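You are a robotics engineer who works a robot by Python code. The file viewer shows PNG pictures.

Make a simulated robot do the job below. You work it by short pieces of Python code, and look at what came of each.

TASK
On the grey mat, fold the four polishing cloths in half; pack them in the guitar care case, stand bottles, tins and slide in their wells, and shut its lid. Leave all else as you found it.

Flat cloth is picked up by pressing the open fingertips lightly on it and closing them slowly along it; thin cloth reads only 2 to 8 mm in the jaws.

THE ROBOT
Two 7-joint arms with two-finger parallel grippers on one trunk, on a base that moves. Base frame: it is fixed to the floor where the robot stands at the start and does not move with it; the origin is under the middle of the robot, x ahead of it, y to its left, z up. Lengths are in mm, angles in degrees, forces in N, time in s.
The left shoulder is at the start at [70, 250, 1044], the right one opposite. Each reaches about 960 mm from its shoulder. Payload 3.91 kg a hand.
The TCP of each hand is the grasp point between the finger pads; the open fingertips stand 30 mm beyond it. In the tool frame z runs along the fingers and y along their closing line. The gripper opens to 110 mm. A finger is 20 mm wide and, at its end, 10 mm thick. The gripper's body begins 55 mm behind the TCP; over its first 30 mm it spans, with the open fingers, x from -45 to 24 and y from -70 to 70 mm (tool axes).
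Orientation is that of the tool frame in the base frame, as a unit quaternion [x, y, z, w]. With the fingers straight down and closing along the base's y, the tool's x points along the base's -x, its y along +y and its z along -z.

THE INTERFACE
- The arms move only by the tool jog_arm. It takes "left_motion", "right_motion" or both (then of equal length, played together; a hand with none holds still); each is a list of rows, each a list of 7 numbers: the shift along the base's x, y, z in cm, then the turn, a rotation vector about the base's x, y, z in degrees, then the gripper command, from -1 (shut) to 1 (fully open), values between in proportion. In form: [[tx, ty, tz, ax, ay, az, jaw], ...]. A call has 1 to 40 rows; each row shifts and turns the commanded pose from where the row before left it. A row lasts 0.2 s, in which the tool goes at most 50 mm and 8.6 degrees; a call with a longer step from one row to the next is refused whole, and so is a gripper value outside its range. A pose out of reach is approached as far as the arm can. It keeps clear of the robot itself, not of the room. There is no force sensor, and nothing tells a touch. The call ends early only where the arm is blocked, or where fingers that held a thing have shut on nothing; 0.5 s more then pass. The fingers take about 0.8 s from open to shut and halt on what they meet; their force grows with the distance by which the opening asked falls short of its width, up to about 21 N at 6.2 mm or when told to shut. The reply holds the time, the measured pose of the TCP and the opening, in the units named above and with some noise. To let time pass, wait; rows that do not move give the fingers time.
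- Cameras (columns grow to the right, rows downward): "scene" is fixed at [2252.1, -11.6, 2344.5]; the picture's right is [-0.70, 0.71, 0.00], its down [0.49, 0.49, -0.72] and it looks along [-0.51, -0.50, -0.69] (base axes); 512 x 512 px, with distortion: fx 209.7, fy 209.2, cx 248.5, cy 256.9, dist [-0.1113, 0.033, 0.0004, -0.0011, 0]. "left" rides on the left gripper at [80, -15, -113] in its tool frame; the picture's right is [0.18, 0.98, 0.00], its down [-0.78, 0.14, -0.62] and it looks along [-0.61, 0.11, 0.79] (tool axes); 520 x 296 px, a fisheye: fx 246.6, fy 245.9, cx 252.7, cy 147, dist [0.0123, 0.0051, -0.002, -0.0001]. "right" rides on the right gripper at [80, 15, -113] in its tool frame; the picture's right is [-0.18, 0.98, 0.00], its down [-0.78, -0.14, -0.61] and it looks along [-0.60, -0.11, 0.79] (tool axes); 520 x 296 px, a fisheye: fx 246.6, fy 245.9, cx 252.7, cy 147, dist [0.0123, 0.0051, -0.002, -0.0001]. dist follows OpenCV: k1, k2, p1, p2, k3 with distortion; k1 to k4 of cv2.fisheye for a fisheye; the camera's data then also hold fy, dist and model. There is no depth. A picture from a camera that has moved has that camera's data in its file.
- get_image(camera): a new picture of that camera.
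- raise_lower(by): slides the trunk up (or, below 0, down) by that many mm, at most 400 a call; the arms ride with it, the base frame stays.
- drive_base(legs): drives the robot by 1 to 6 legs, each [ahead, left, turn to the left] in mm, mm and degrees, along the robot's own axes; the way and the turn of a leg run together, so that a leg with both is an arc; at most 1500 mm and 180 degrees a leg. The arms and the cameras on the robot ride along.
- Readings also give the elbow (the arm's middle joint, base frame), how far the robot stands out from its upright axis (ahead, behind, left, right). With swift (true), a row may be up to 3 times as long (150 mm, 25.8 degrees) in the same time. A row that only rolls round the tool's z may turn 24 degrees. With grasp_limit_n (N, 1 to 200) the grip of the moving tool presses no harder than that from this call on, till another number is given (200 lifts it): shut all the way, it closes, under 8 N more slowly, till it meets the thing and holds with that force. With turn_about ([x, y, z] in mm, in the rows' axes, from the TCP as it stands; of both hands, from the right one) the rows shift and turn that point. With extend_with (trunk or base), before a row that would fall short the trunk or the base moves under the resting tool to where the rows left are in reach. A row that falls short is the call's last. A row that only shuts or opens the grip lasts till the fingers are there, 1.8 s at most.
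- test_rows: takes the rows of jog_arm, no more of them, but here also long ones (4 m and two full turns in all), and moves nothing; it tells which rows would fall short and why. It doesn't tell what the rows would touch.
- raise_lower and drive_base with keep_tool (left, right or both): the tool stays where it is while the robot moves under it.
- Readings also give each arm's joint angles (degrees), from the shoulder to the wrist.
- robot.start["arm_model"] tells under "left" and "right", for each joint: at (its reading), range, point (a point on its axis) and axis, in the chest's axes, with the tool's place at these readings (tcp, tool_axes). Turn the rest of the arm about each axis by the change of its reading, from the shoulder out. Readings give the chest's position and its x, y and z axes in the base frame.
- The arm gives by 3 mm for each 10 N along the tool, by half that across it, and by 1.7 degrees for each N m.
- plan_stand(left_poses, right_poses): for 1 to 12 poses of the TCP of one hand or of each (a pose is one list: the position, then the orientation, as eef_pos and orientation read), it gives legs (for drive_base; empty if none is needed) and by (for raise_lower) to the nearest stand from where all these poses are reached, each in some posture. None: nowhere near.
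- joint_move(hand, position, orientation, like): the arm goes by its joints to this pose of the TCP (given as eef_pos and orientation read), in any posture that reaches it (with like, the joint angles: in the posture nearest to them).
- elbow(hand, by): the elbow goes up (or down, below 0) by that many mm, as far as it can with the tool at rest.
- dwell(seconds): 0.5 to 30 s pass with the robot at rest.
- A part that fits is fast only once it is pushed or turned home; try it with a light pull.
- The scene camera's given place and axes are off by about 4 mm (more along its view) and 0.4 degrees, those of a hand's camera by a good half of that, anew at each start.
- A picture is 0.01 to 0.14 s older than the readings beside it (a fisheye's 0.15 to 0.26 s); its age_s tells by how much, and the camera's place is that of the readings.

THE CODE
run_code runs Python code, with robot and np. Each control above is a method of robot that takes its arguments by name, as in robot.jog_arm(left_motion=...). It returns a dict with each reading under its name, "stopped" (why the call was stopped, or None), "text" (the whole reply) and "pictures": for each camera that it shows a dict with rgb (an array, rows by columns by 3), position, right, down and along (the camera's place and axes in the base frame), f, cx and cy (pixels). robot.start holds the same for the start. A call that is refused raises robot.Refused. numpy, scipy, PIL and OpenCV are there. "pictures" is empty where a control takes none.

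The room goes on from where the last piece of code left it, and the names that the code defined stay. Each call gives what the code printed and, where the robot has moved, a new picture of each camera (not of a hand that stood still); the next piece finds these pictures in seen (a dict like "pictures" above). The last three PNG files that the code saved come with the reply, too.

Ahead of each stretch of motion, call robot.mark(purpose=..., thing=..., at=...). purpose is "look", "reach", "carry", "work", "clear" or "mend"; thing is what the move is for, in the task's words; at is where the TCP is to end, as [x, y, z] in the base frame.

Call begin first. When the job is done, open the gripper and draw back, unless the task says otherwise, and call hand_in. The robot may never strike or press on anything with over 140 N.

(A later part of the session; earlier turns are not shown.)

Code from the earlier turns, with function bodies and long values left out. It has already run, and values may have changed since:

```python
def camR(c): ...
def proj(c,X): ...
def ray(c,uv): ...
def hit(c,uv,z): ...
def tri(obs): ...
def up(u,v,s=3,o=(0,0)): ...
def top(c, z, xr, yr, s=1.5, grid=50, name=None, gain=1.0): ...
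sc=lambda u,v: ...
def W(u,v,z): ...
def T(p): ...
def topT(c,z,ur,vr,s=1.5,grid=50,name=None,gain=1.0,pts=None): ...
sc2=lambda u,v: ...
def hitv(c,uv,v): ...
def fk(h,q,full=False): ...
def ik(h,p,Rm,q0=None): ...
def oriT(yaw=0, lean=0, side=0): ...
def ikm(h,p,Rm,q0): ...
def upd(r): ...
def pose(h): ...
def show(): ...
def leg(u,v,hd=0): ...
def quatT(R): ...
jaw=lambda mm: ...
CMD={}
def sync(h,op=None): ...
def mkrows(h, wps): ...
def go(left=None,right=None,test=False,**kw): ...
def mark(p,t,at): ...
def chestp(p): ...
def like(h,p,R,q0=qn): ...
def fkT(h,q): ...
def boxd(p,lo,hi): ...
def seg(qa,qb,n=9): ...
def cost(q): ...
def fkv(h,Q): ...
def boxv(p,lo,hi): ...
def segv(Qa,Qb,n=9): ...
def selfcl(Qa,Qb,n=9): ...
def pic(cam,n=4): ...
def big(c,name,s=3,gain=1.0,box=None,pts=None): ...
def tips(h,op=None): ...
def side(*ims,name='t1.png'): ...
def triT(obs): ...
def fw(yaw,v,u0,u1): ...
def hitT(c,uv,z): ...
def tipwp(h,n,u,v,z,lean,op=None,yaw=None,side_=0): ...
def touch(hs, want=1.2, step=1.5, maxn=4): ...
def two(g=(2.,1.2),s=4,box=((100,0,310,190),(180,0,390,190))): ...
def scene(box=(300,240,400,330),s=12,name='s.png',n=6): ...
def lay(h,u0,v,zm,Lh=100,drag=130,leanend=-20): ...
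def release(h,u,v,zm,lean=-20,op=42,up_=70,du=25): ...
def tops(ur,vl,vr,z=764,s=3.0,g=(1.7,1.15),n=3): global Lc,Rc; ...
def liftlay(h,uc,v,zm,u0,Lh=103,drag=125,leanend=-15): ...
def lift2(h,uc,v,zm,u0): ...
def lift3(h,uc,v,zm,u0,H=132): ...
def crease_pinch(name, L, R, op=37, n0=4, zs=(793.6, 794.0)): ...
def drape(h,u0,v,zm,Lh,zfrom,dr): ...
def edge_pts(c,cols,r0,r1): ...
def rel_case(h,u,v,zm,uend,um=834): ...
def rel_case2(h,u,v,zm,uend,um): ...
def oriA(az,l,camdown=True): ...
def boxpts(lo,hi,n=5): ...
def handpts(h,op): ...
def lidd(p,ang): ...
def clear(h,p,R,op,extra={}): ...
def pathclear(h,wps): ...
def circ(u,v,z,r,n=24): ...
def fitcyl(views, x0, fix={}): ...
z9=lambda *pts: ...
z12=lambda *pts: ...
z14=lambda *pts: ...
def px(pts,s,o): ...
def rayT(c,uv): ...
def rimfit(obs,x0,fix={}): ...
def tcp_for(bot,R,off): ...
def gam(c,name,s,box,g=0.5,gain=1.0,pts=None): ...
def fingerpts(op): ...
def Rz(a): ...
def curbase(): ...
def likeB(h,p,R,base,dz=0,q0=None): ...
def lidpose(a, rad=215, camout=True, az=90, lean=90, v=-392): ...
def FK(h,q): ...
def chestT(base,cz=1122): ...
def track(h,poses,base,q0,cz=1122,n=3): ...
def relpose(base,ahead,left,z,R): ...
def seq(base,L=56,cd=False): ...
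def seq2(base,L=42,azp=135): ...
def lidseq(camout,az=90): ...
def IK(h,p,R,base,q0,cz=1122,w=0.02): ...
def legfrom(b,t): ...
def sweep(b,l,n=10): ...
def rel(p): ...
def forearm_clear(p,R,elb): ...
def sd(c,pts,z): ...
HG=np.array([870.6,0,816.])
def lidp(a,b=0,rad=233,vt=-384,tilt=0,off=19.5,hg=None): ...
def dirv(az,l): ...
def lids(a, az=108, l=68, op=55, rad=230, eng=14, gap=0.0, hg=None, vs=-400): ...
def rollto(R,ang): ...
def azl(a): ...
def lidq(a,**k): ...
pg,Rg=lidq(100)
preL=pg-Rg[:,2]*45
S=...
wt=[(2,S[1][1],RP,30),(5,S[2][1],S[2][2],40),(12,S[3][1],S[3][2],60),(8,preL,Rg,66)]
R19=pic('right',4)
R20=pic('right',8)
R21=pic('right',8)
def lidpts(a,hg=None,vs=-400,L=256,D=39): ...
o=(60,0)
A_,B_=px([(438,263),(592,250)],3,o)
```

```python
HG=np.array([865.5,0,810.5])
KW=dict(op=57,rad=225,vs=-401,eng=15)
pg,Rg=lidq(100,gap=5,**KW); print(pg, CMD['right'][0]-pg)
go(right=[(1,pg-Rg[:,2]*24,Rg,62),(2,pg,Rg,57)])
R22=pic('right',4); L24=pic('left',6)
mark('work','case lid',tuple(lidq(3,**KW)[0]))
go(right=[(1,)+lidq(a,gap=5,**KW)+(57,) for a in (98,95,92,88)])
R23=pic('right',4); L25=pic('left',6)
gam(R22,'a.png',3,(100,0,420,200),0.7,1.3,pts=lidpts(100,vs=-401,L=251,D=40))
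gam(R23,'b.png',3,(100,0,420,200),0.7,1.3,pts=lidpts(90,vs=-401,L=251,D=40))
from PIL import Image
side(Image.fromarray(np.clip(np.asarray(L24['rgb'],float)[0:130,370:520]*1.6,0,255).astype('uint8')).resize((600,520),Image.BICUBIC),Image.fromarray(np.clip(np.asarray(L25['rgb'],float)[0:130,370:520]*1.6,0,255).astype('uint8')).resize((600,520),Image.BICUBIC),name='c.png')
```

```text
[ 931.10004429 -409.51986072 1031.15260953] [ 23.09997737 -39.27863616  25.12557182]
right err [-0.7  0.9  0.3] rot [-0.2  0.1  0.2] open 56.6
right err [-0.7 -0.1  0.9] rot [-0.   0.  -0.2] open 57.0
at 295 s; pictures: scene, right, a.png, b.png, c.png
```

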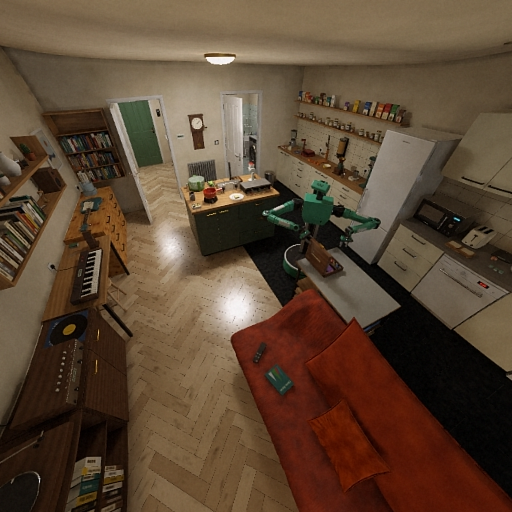

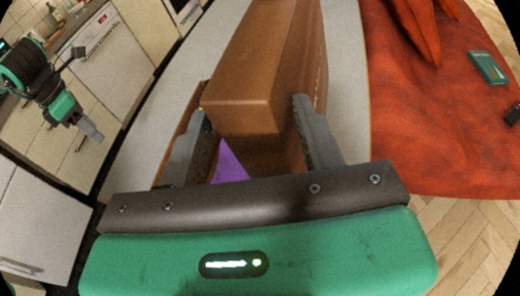

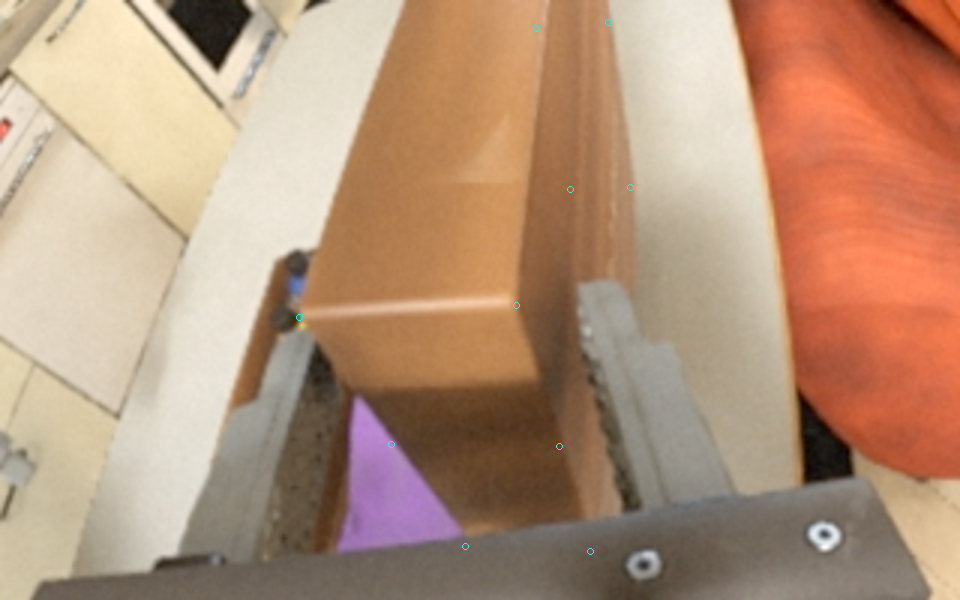

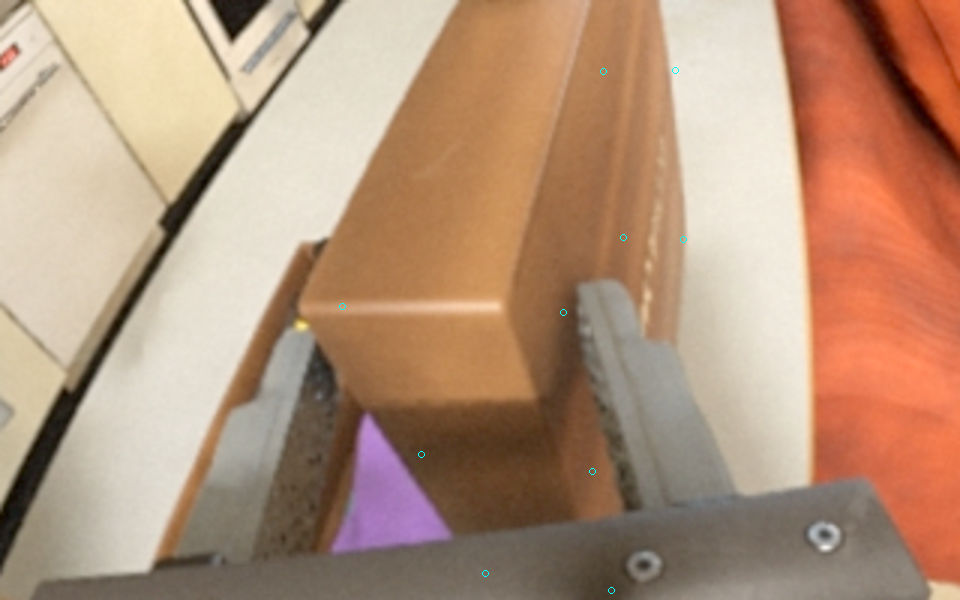

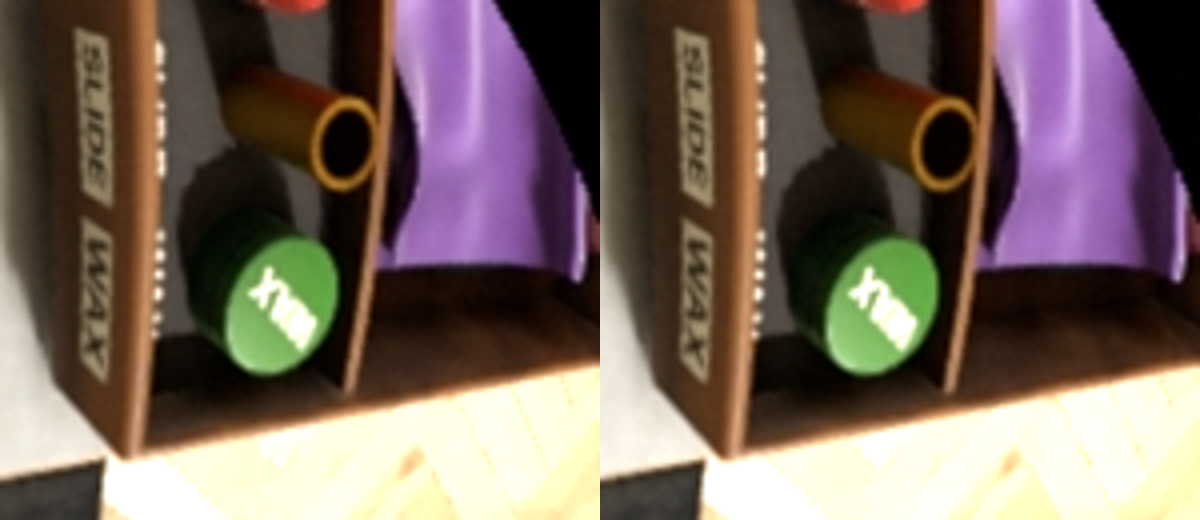

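```python
angs=[85,81,76,70.5,65,59,53,47,41,35,29.5,24.5,20,16.5,14]
w=[(1,)+lidq(a,gap=4,**KW)+(57,) for a in angs]
go(right=w,test=True)
go(right=w)
show()
R24=pic('right',8); L26=pic('left',6)
gam(R24,'a.png',3,(60,0,460,220),0.7,1.3,pts=lidpts(13,vs=-401,L=251,D=40)+[(616,-401,809),(616,-401,762),(616,-108,809)])
gam(L26,'b.png',6,(360,0,520,160),0.7,1.5)
```

```text
{'right_motion': (15, np.float64(2.4), np.float64(7.5))}
every row is in reach
right err [-1.3 -0.5 -0.1] rot [-0.3 -0.2 -0.1] open 57.3
left [ 461.6 -320.9  908.8] z [ 0.001 -0.001 -1.   ] x [ 0.43  0.9  -0.  ] open 53.1 q [69, 80, -72, 136, -95, 90, 70] elb [  89.9 -309.2 1100.2]
right [ 655.  -405.9  891.7] z [-0.52   0.816 -0.252] x [-0.85 -0.48  0.21] open 57.3 q [53, 24, -83, 118, -160, 28, -40] elb [1019.5 -817.4  902. ]
base [ 479.6 -837.7] 49.4 chest z 1123.8 t 298.2
at 298 s; pictures: scene, right, a.png, b.png
```

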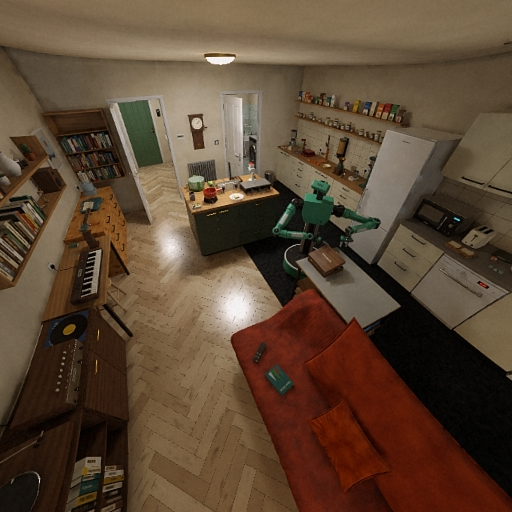

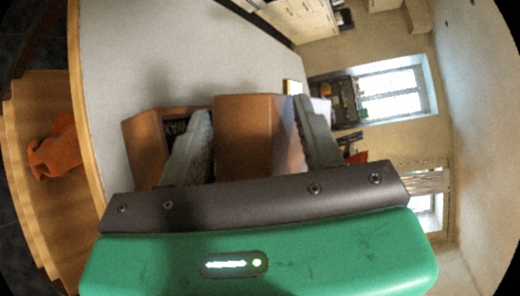

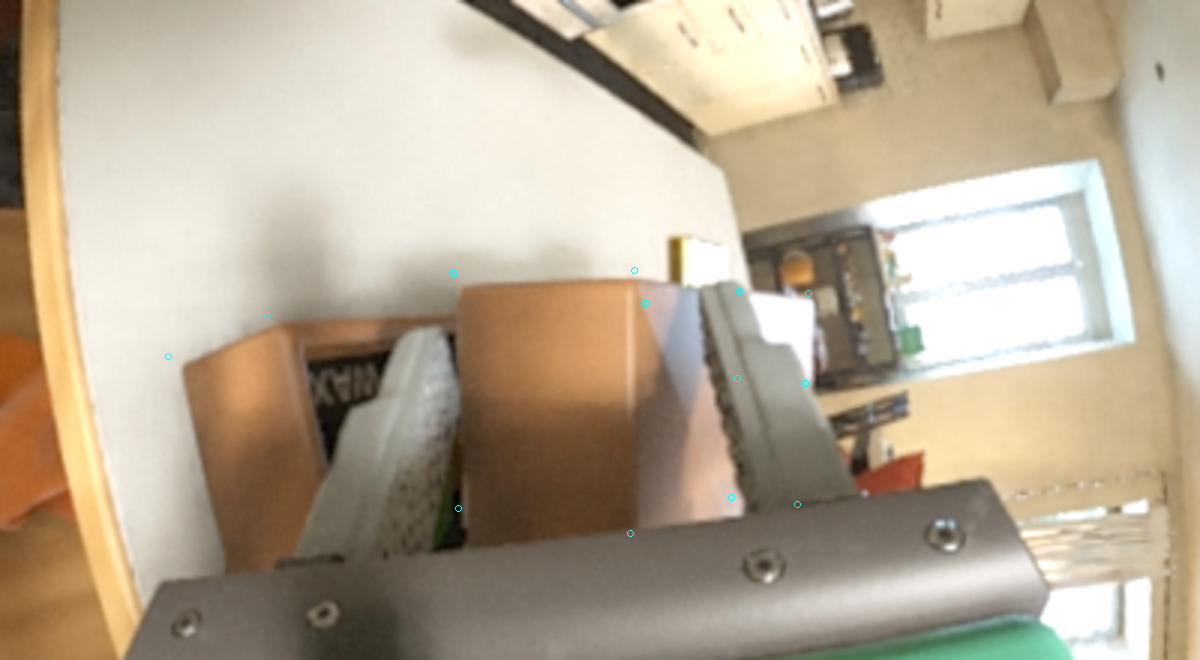

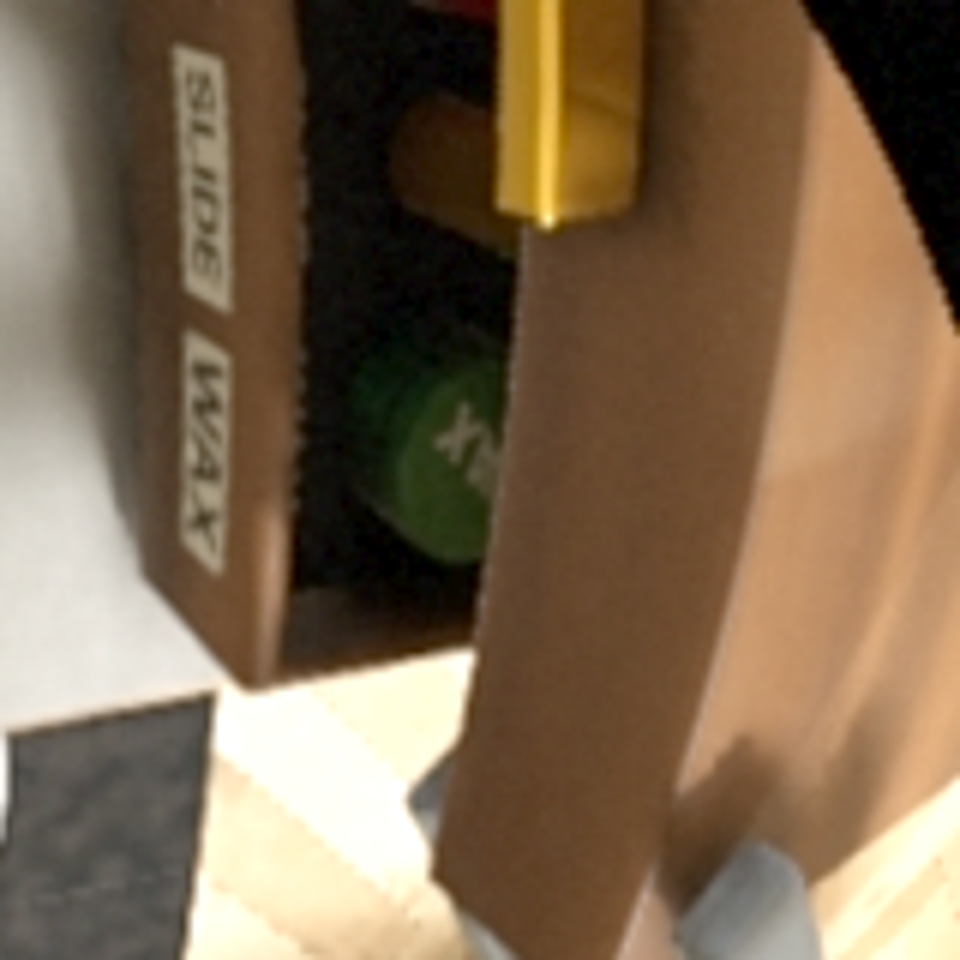

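```python
gam(R24,'a.png',8,(110,70,310,200),0.7,1.3)
o=(60,0)
for v in (-392,-395,-398,-401):
    P=[hitv(R24,q,v) for q in px([(283,325),(184,367),(325,470),(460,288),(637,281)],3,o)]
    print(v,P,np.linalg.norm(P[0]-P[1]).round(1),np.linalg.norm(P[3]-P[4]).round(1))
print(T(R24['position']))
p,R=pose('right')[:2]
print([(p+R@np.array([x,y,30])).round(1) for y in (-28.6-1.3,-38.6-1.3,28.6-1.3) for x in (-10,10)])
```

```text
-392 [array([ 617.8, -392. ,  804.7]), array([ 619. , -392. ,  756.2]), array([ 658. , -392. ,  808.9]), array([ 622.9, -392. ,  862.2]), array([ 631.1, -392. ,  902.9])] 48.5 41.5
-395 [array([ 618.4, -395. ,  807.8]), array([ 619.6, -395. ,  760.4]), array([ 657.8, -395. ,  811.9]), array([ 623.4, -395. ,  864.1]), array([ 631.5, -395. ,  904. ])] 47.4 40.7
-398 [array([ 619. , -398. ,  810.9]), array([ 620.2, -398. ,  764.6]), array([ 657.5, -398. ,  815. ]), array([ 623.8, -398. ,  866. ]), array([ 631.8, -398. ,  905. ])] 46.3 39.8
-401 [array([ 619.6, -401. ,  814.1]), array([ 620.8, -401. ,  768.7]), array([ 657.2, -401. ,  818. ]), array([ 624.3, -401. ,  867.9]), array([ 632.1, -401. ,  906. ])] 45.4 38.9
[ 645.6 -531.7  950.2]
[array([ 646.4, -386.4,  853.8]), array([ 629.3, -395.9,  858. ]), array([ 645.8, -389.6,  844.3]), array([ 628.8, -399.2,  848.6]), array([ 649.3, -367.8,  907.8]), array([ 632.3, -377.3,  912. ])]
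at 298 s; pictures: a.png
```

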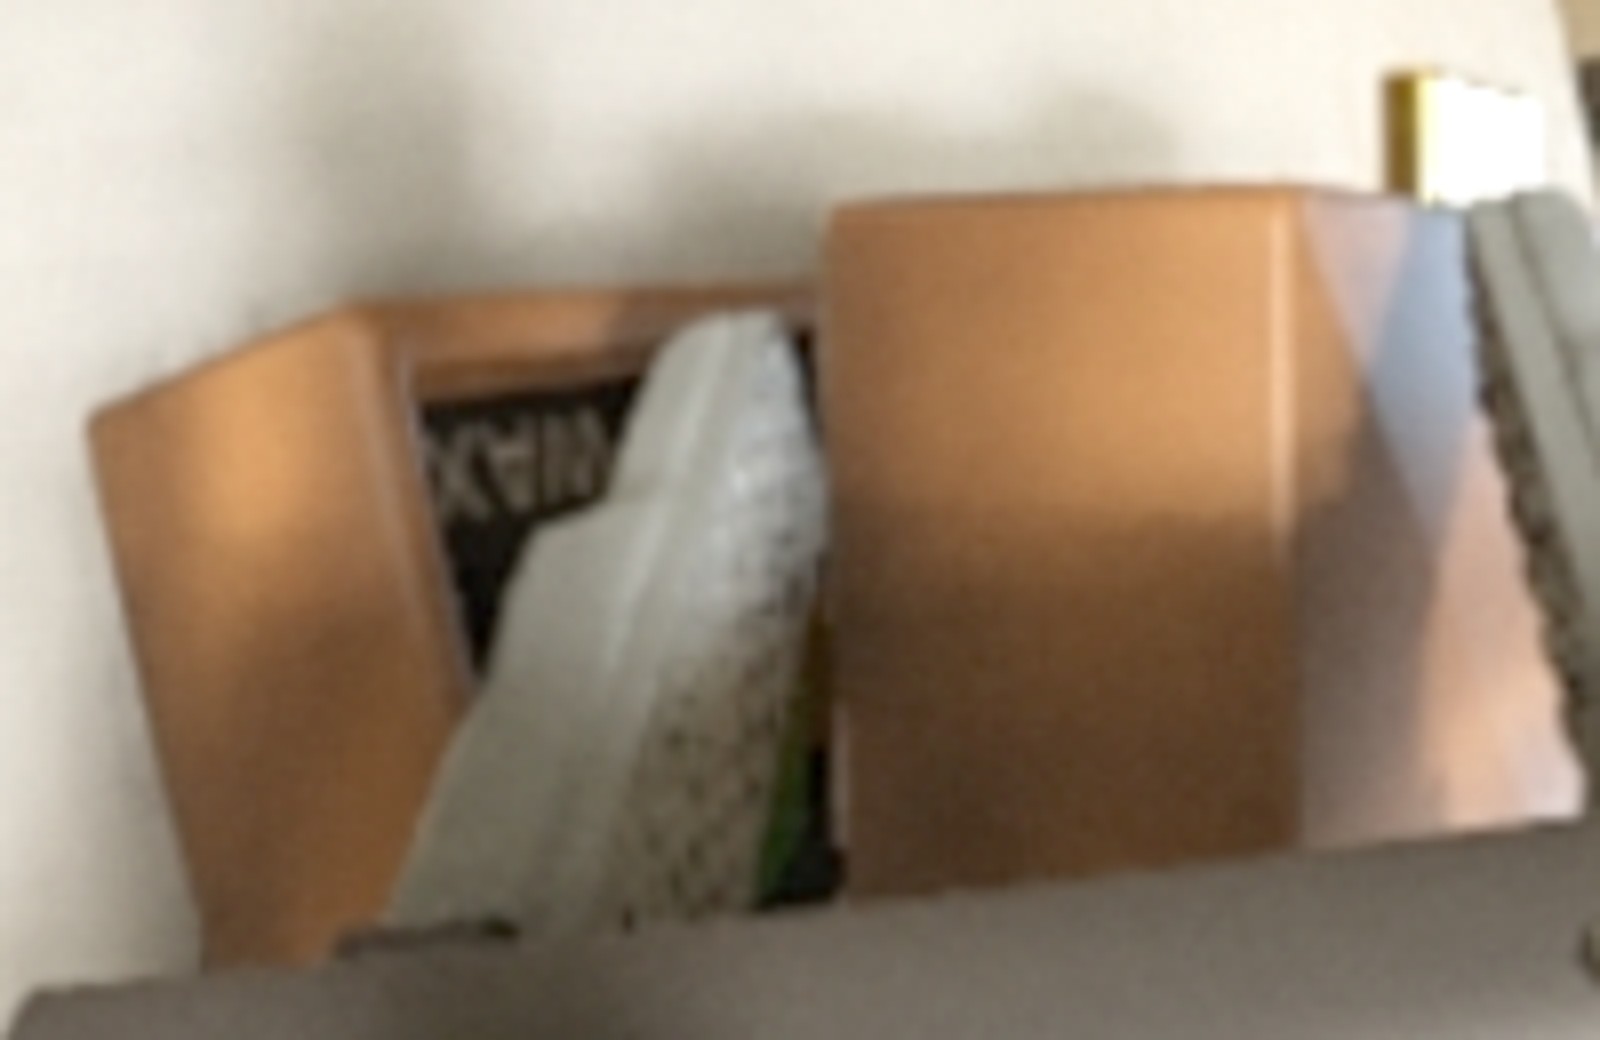

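```python
KW=dict(op=57,rad=225,vs=-400,eng=15)
w=[(1,)+lidq(a,gap=4,**KW)+(57,) for a in (11.5,9,7.2,6.0)]
go(right=w)
p,R=pose('right')[:2]
print([(p+R@np.array([x,y,30])).round(1) for y in (-28.6-1.3,-38.6-1.3,28.6-1.3) for x in (-10,10)])
R25=pic('right',8); L27=pic('left',6)
gam(R25,'a.png',6,(110,60,330,200),0.7,1.3)
gam(L27,'b.png',6,(360,0,520,160),0.7,1.5)
show()
```

```text
right err [-0.8  0.3  0.1] rot [-0.3  0.1  0.2] open 57.0
[array([ 641.6, -383.9,  824.1]), array([ 624.8, -394.5,  826. ]), array([ 642.3, -386.6,  814.5]), array([ 625.4, -397.2,  816.3]), array([ 638.1, -368.7,  879.1]), array([ 621.2, -379.3,  881. ])]
left [ 461.6 -320.9  908.5] z [ 0.001 -0.001 -1.   ] x [ 0.43  0.9  -0.  ] open 53.1 q [69, 80, -72, 136, -94, 90, 70] elb [  89.8 -309.4 1098.8]
right [ 647.4 -405.4  861.5] z [-0.535  0.805 -0.257] x [-0.84 -0.53  0.09] open 57.0 q [48, 23, -82, 116, -158, 25, -54] elb [1004.1 -827.   877. ]
base [ 479.6 -837.7] 49.4 chest z 1123.0 t 299.4
at 299 s; pictures: scene, right, a.png, b.png
```

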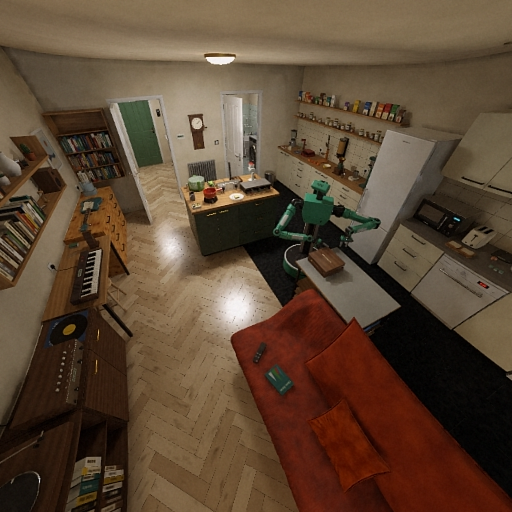

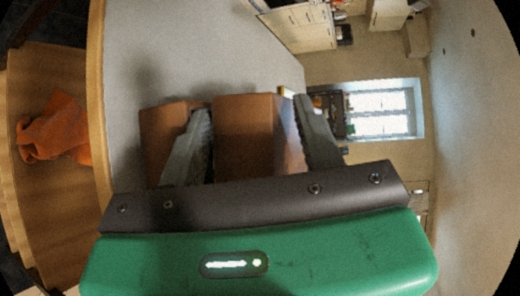

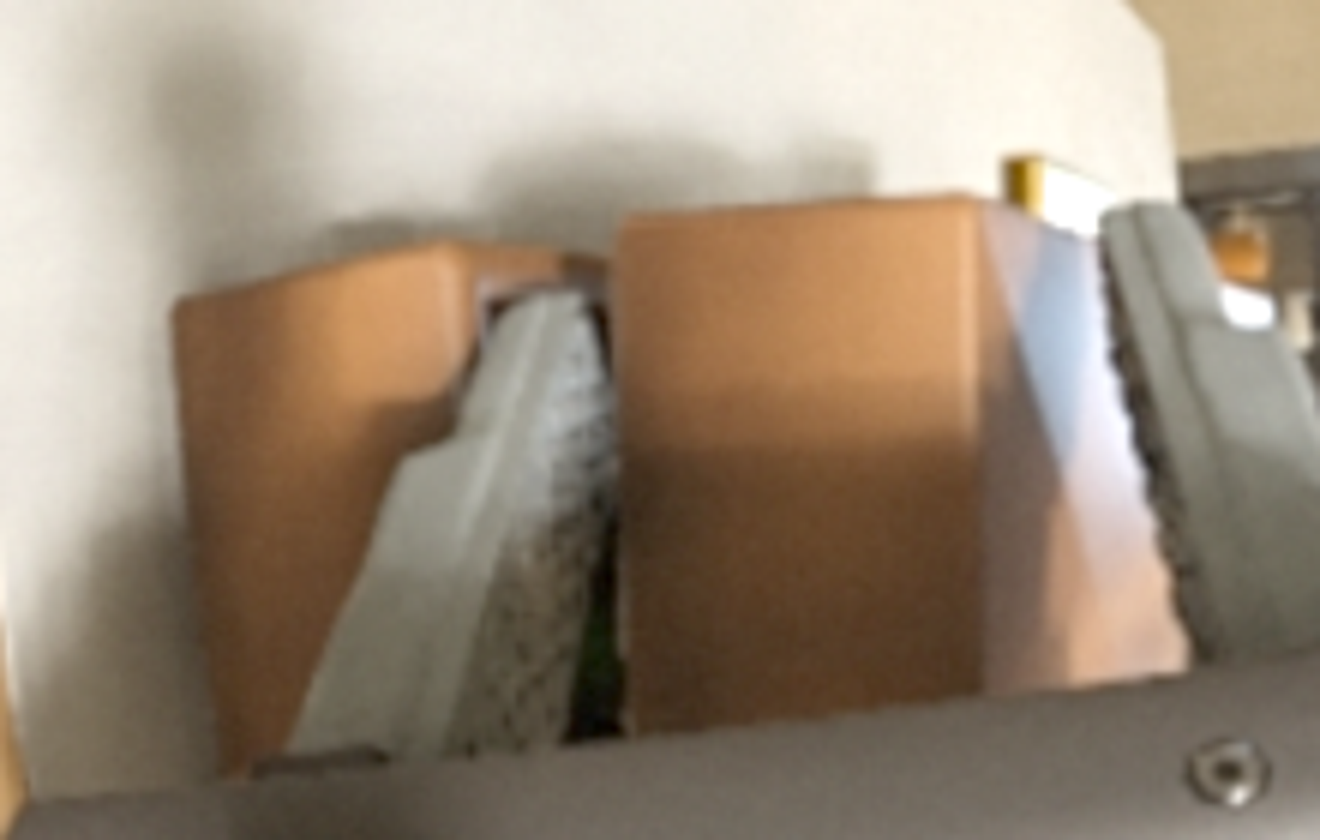

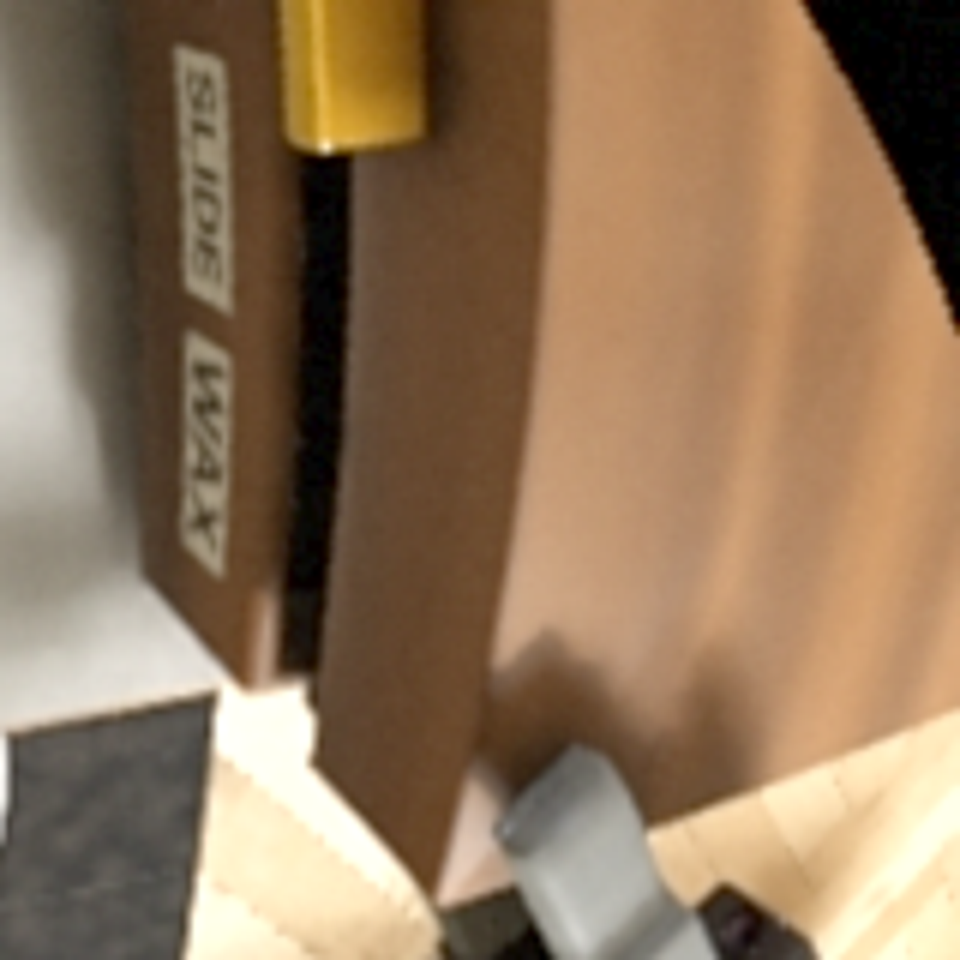

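```python
c0,Rc=CMD['right'][0].copy(),CMD['right'][1].copy()
go(right=[(1,c0+[0,-3,-4],Rc,57),(1,c0+[0,-7,-5],Rc,57),(1,c0+[0,-11,-6],Rc,57),(1,c0+[0,-15,-7.5],Rc,57),(1,c0+[1,-26,-7],Rc,57)])
R26=pic('right',8); L28=pic('left',6)
gam(R26,'a.png',6,(110,50,330,200),0.7,1.3)
gam(L28,'b.png',6,(360,0,520,160),0.7,1.5)
show()
```

```text
right err [-0.3  0.2 -0. ] rot [-0.3 -0.   0.3] open 56.6
left [ 461.6 -321.   908.6] z [ 0.001 -0.001 -1.   ] x [ 0.43  0.9  -0.  ] open 53.1 q [69, 80, -72, 136, -94, 90, 70] elb [  89.8 -309.4 1098.8]
right [ 648.8 -431.5  854.4] z [-0.536  0.804 -0.258] x [-0.84 -0.53  0.09] open 56.6 q [41, 25, -76, 119, -154, 28, -64] elb [ 990.2 -863.5  846.8]
base [ 479.6 -837.7] 49.4 chest z 1122.9 t 301.5
at 302 s; pictures: scene, right, a.png, b.png
```

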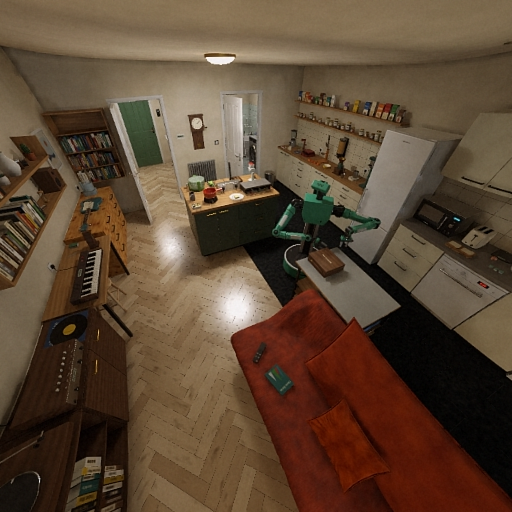

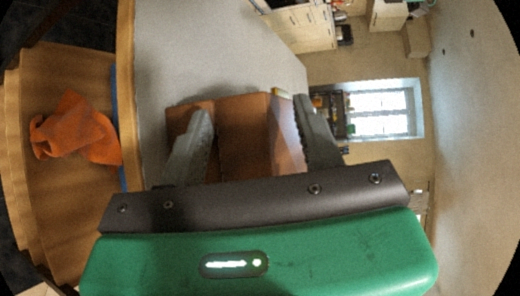

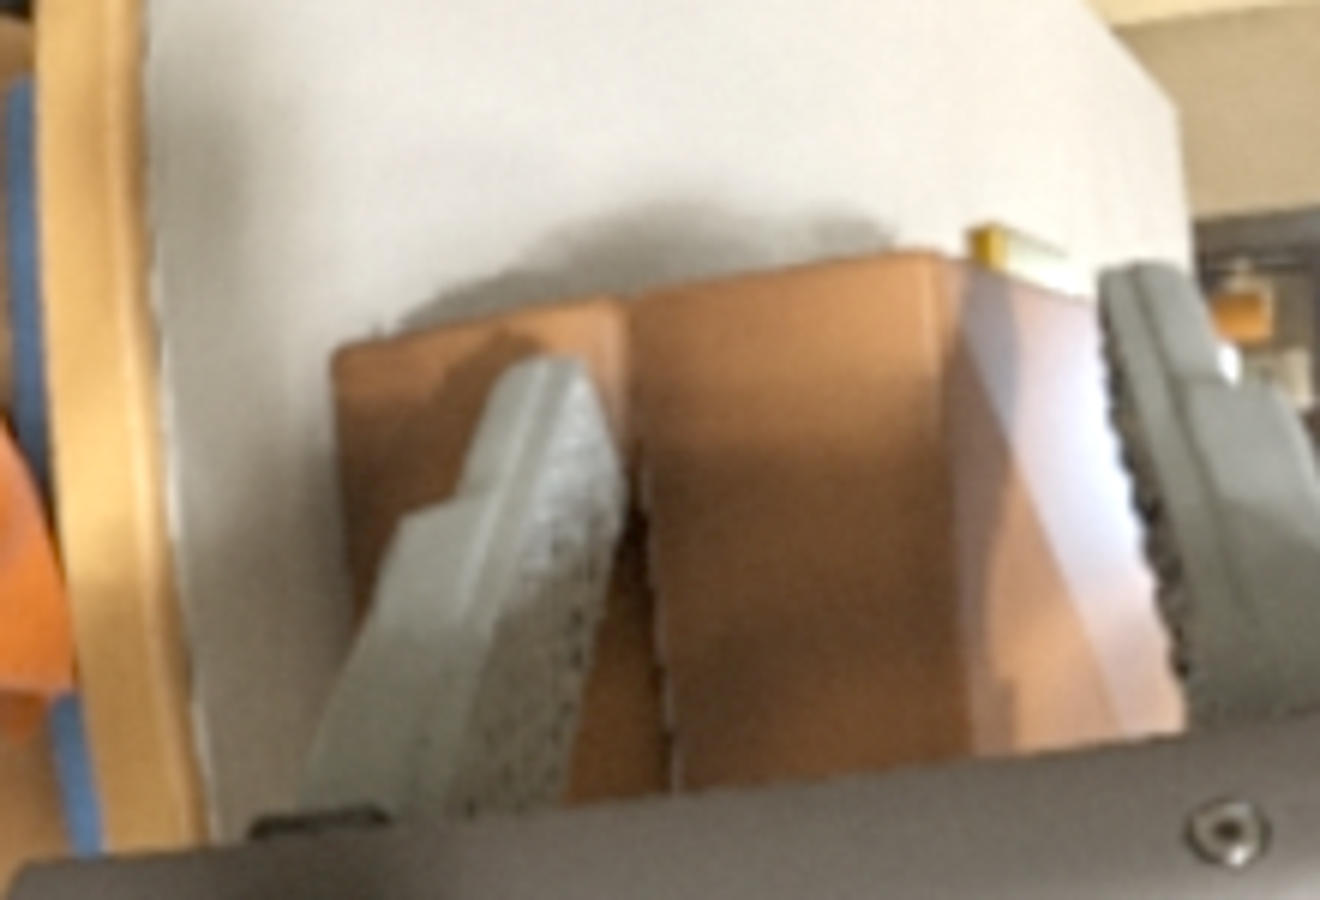

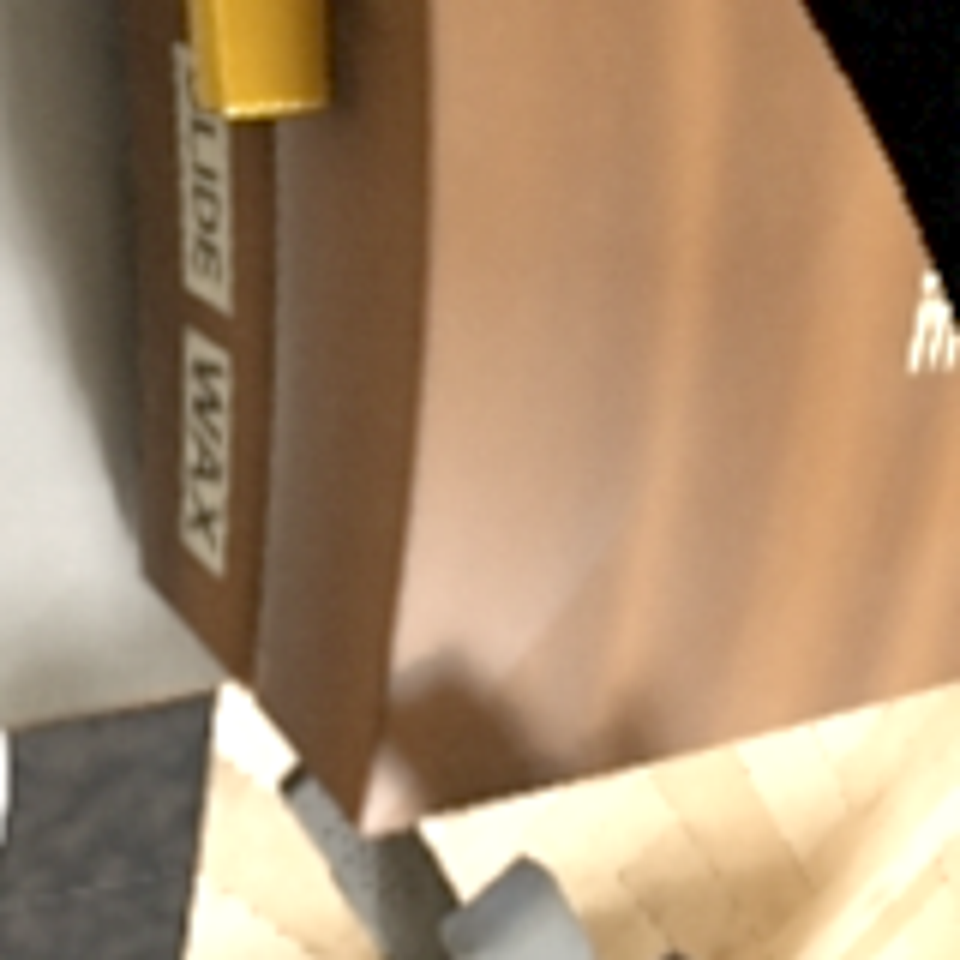

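```python
R26=pic('right',16)
gam(R26,'a.png',14,(195,85,280,190),0.7,1.8)
o=(110,50)
for v in (-397.5,):
    print([hitv(R26,q,v) for q in px([(333,352),(622,298),(640,296),(940,250),(975,750),(672,790),(655,560)],6,o)])
L28=pic('left',12)
gam(L28,'b.png',14,(380,70,450,145),0.7,2.5)
```

```text
[array([ 620. , -397.5,  762.5]), array([ 619.2, -397.5,  811.2]), array([ 619.3, -397.5,  813.8]), array([ 618.8, -397.5,  853.5]), array([ 677.6, -397.5,  852.8]), array([ 682.8, -397.5,  811.5]), array([ 652.8, -397.5,  812.6])]
at 302 s; pictures: a.png, b.png
```

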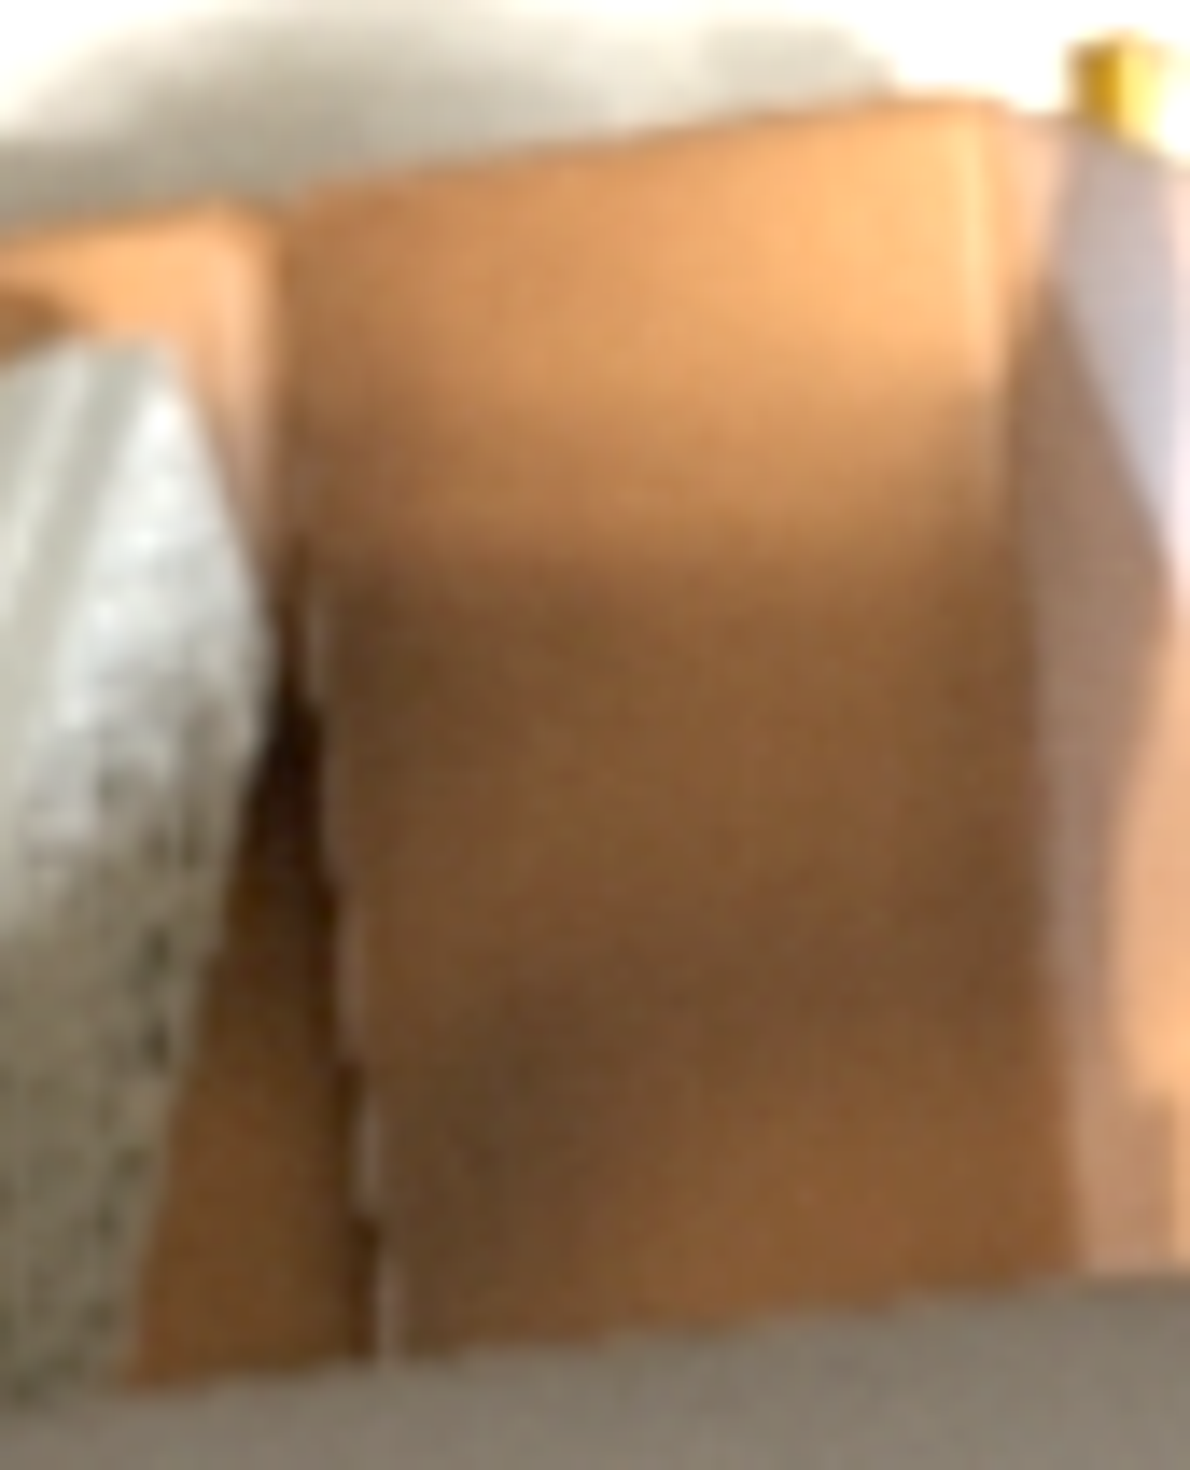

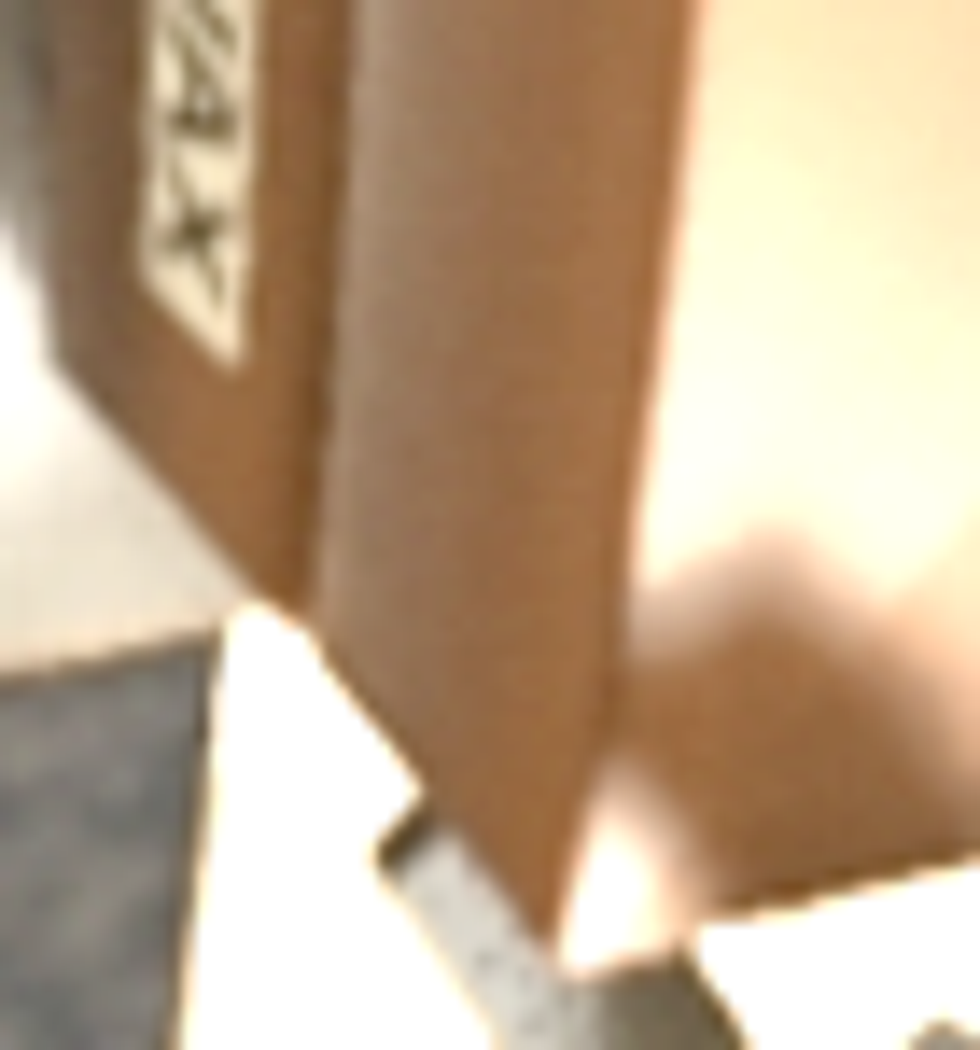

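```python
c0=CMD['right'][0].copy()
p,R=pose('right')[:2]
print([(p+R@np.array([x,y,30])).round(1) for y in (-28.6-1.3,28.6-1.3) for x in (-10,10)])
mark('work','case lid',tuple(c0+[2,8,-22]))
go(right=[(1,c0+[2,8,-8],Rc,57),(1,c0+[2,8,-16],Rc,57),(2,c0+[2,8,-22],Rc,57)])
R27=pic('right',10); L29=pic('left',10)
gam(R27,'a.png',6,(130,50,350,200),0.7,1.5)
gam(L29,'b.png',14,(380,70,450,145),0.7,2.5)
o=(0,0)
show()
```

```text
[array([ 643.1, -410. ,  817. ]), array([ 626.2, -420.6,  818.8]), array([ 639.4, -394.8,  872. ]), array([ 622.6, -405.4,  873.8])]
right err [ 0.  -0.1  3.7] rot [0.3 0.1 0.3] open 58.2
left [ 461.4 -321.3  908.5] z [ 0.001 -0.001 -1.   ] x [ 0.43  0.9  -0.  ] open 53.1 q [69, 80, -72, 136, -94, 90, 70] elb [  89.9 -309.3 1097.9]
right [ 651.2 -423.8  836.1] z [-0.537  0.807 -0.247] x [-0.84 -0.53  0.09] open 58.2 q [36, 24, -73, 116, -149, 26, -74] elb [ 971.6 -872.7  826. ]
base [ 479.6 -837.7] 49.4 chest z 1122.9 t 302.6
at 303 s; pictures: scene, right, a.png, b.png
```

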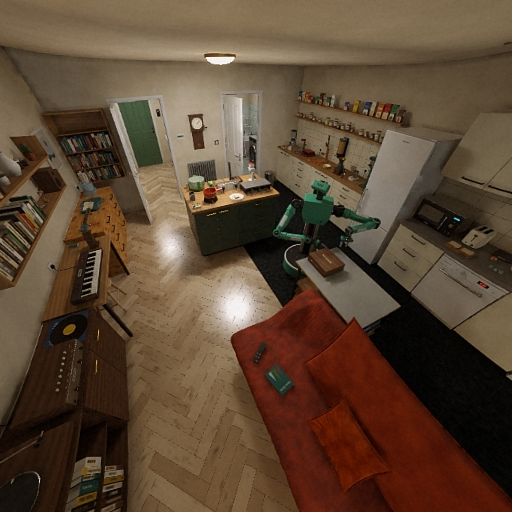

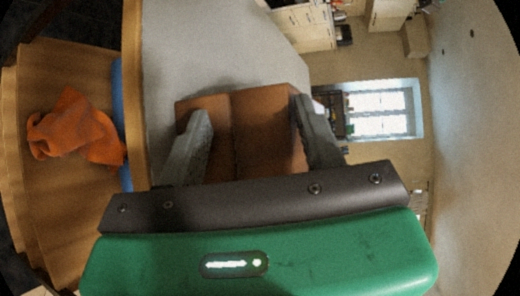

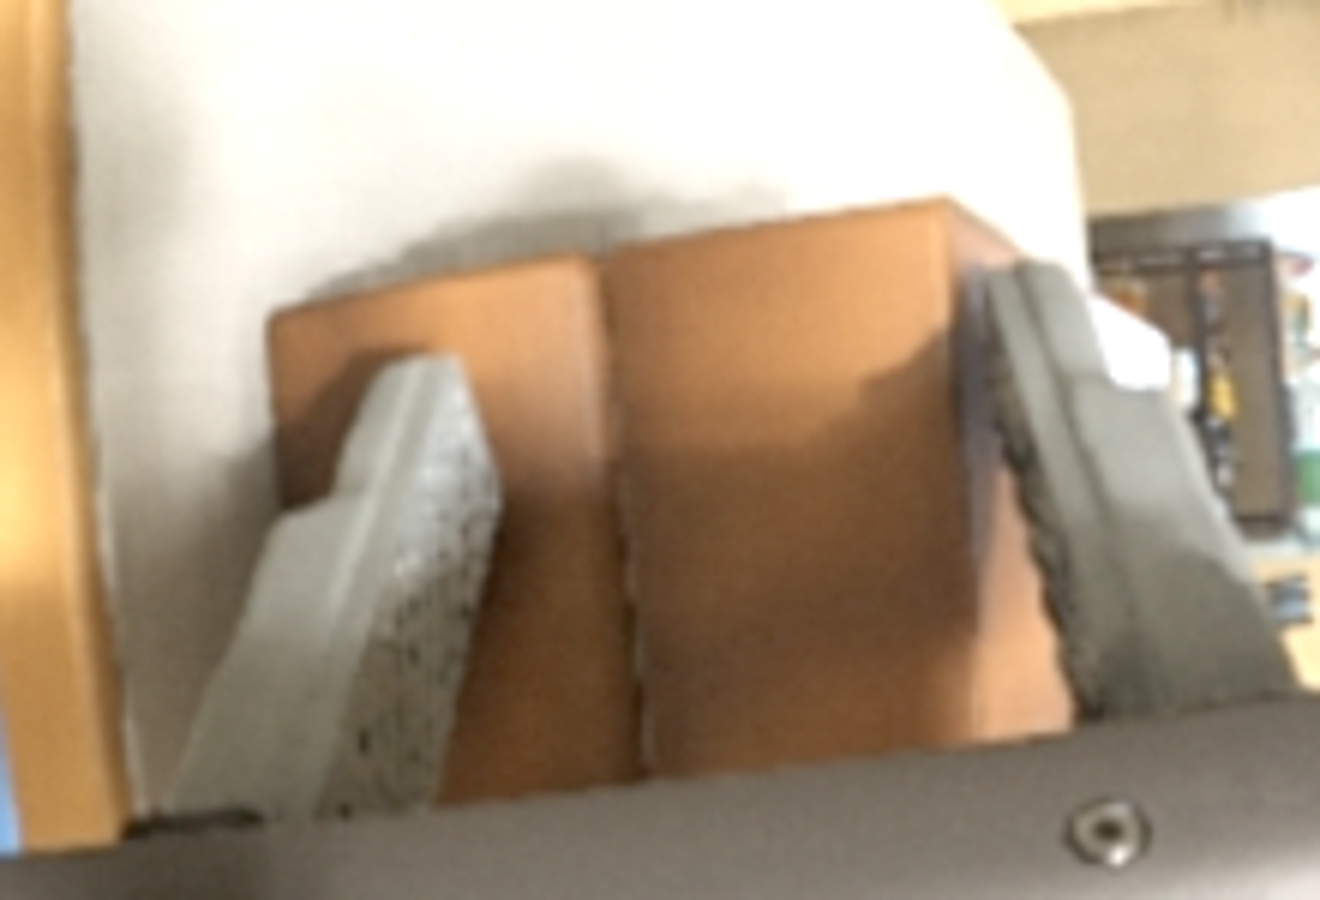

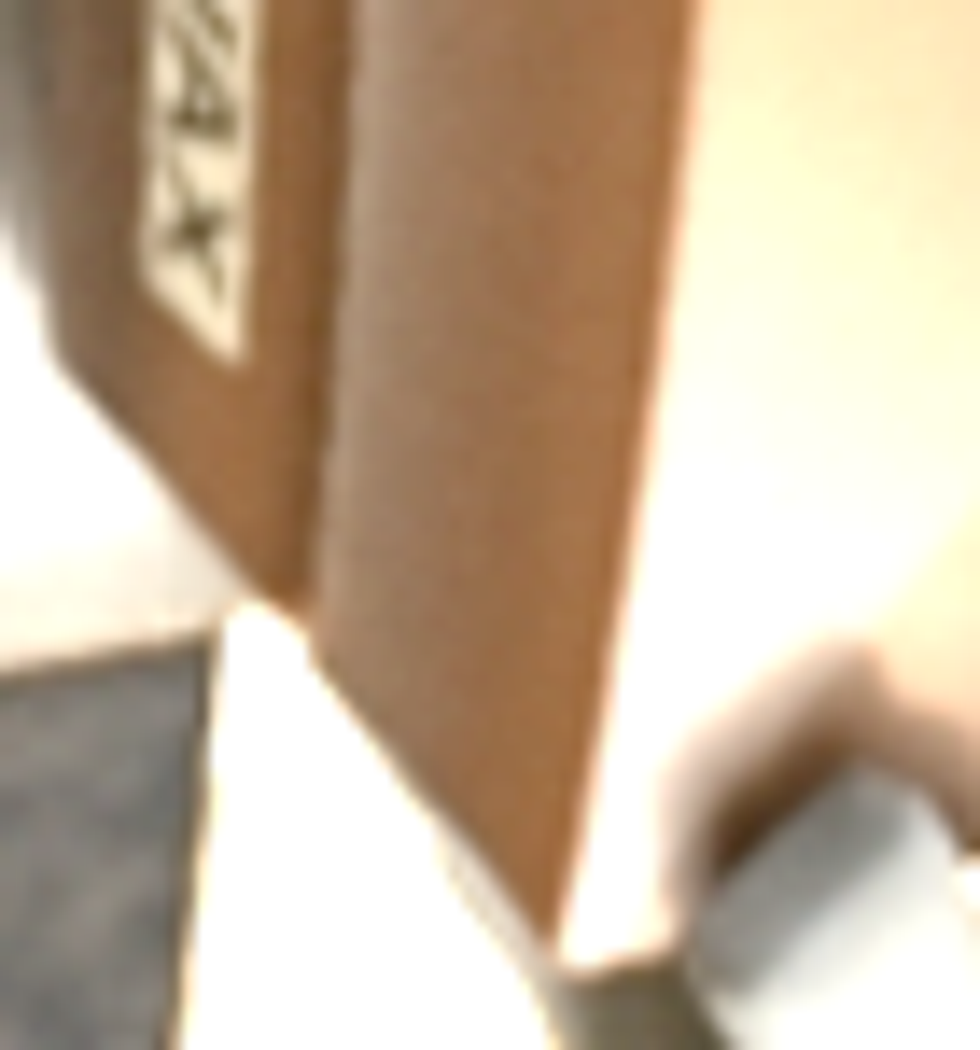

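```python
c0=CMD['right'][0].copy()
E=c0+np.array([45,-125,75])
mark('clear','case lid',tuple(E))
go(right=[(1,c0+[0,-2,14],Rc,57),(2,c0+[14,-50,42],Rc,62),(3,E,Rc,110)])
show()
R28=pic('right',10); L30=pic('left',8); SC=pic('scene',12)
gam(R28,'a.png',3,(60,0,460,220),0.7,1.4)
gam(L30,'b.png',5,(330,0,520,170),0.7,1.5)
gam(SC,'c.png',9,(280,215,410,345),0.8,1.4)
```

```text
right err [ 0.5 -0.2  1.1] rot [-0.4 -0.3 -0. ] open 109.4
left [ 461.7 -321.   908.6] z [ 0.001 -0.001 -1.   ] x [ 0.43  0.9  -0.  ] open 53.1 q [69, 80, -72, 136, -95, 90, 70] elb [  89.9 -309.4 1098.9]
right [ 696.7 -548.9  908.5] z [-0.531  0.806 -0.261] x [-0.84 -0.53  0.09] open 109.4 q [34, 43, -68, 139, -146, 31, -69] elb [1026.8 -982.2  874.9]
base [ 479.6 -837.7] 49.4 chest z 1123.6 t 304.3
at 304 s; pictures: scene, right, a.png, b.png, c.png
```

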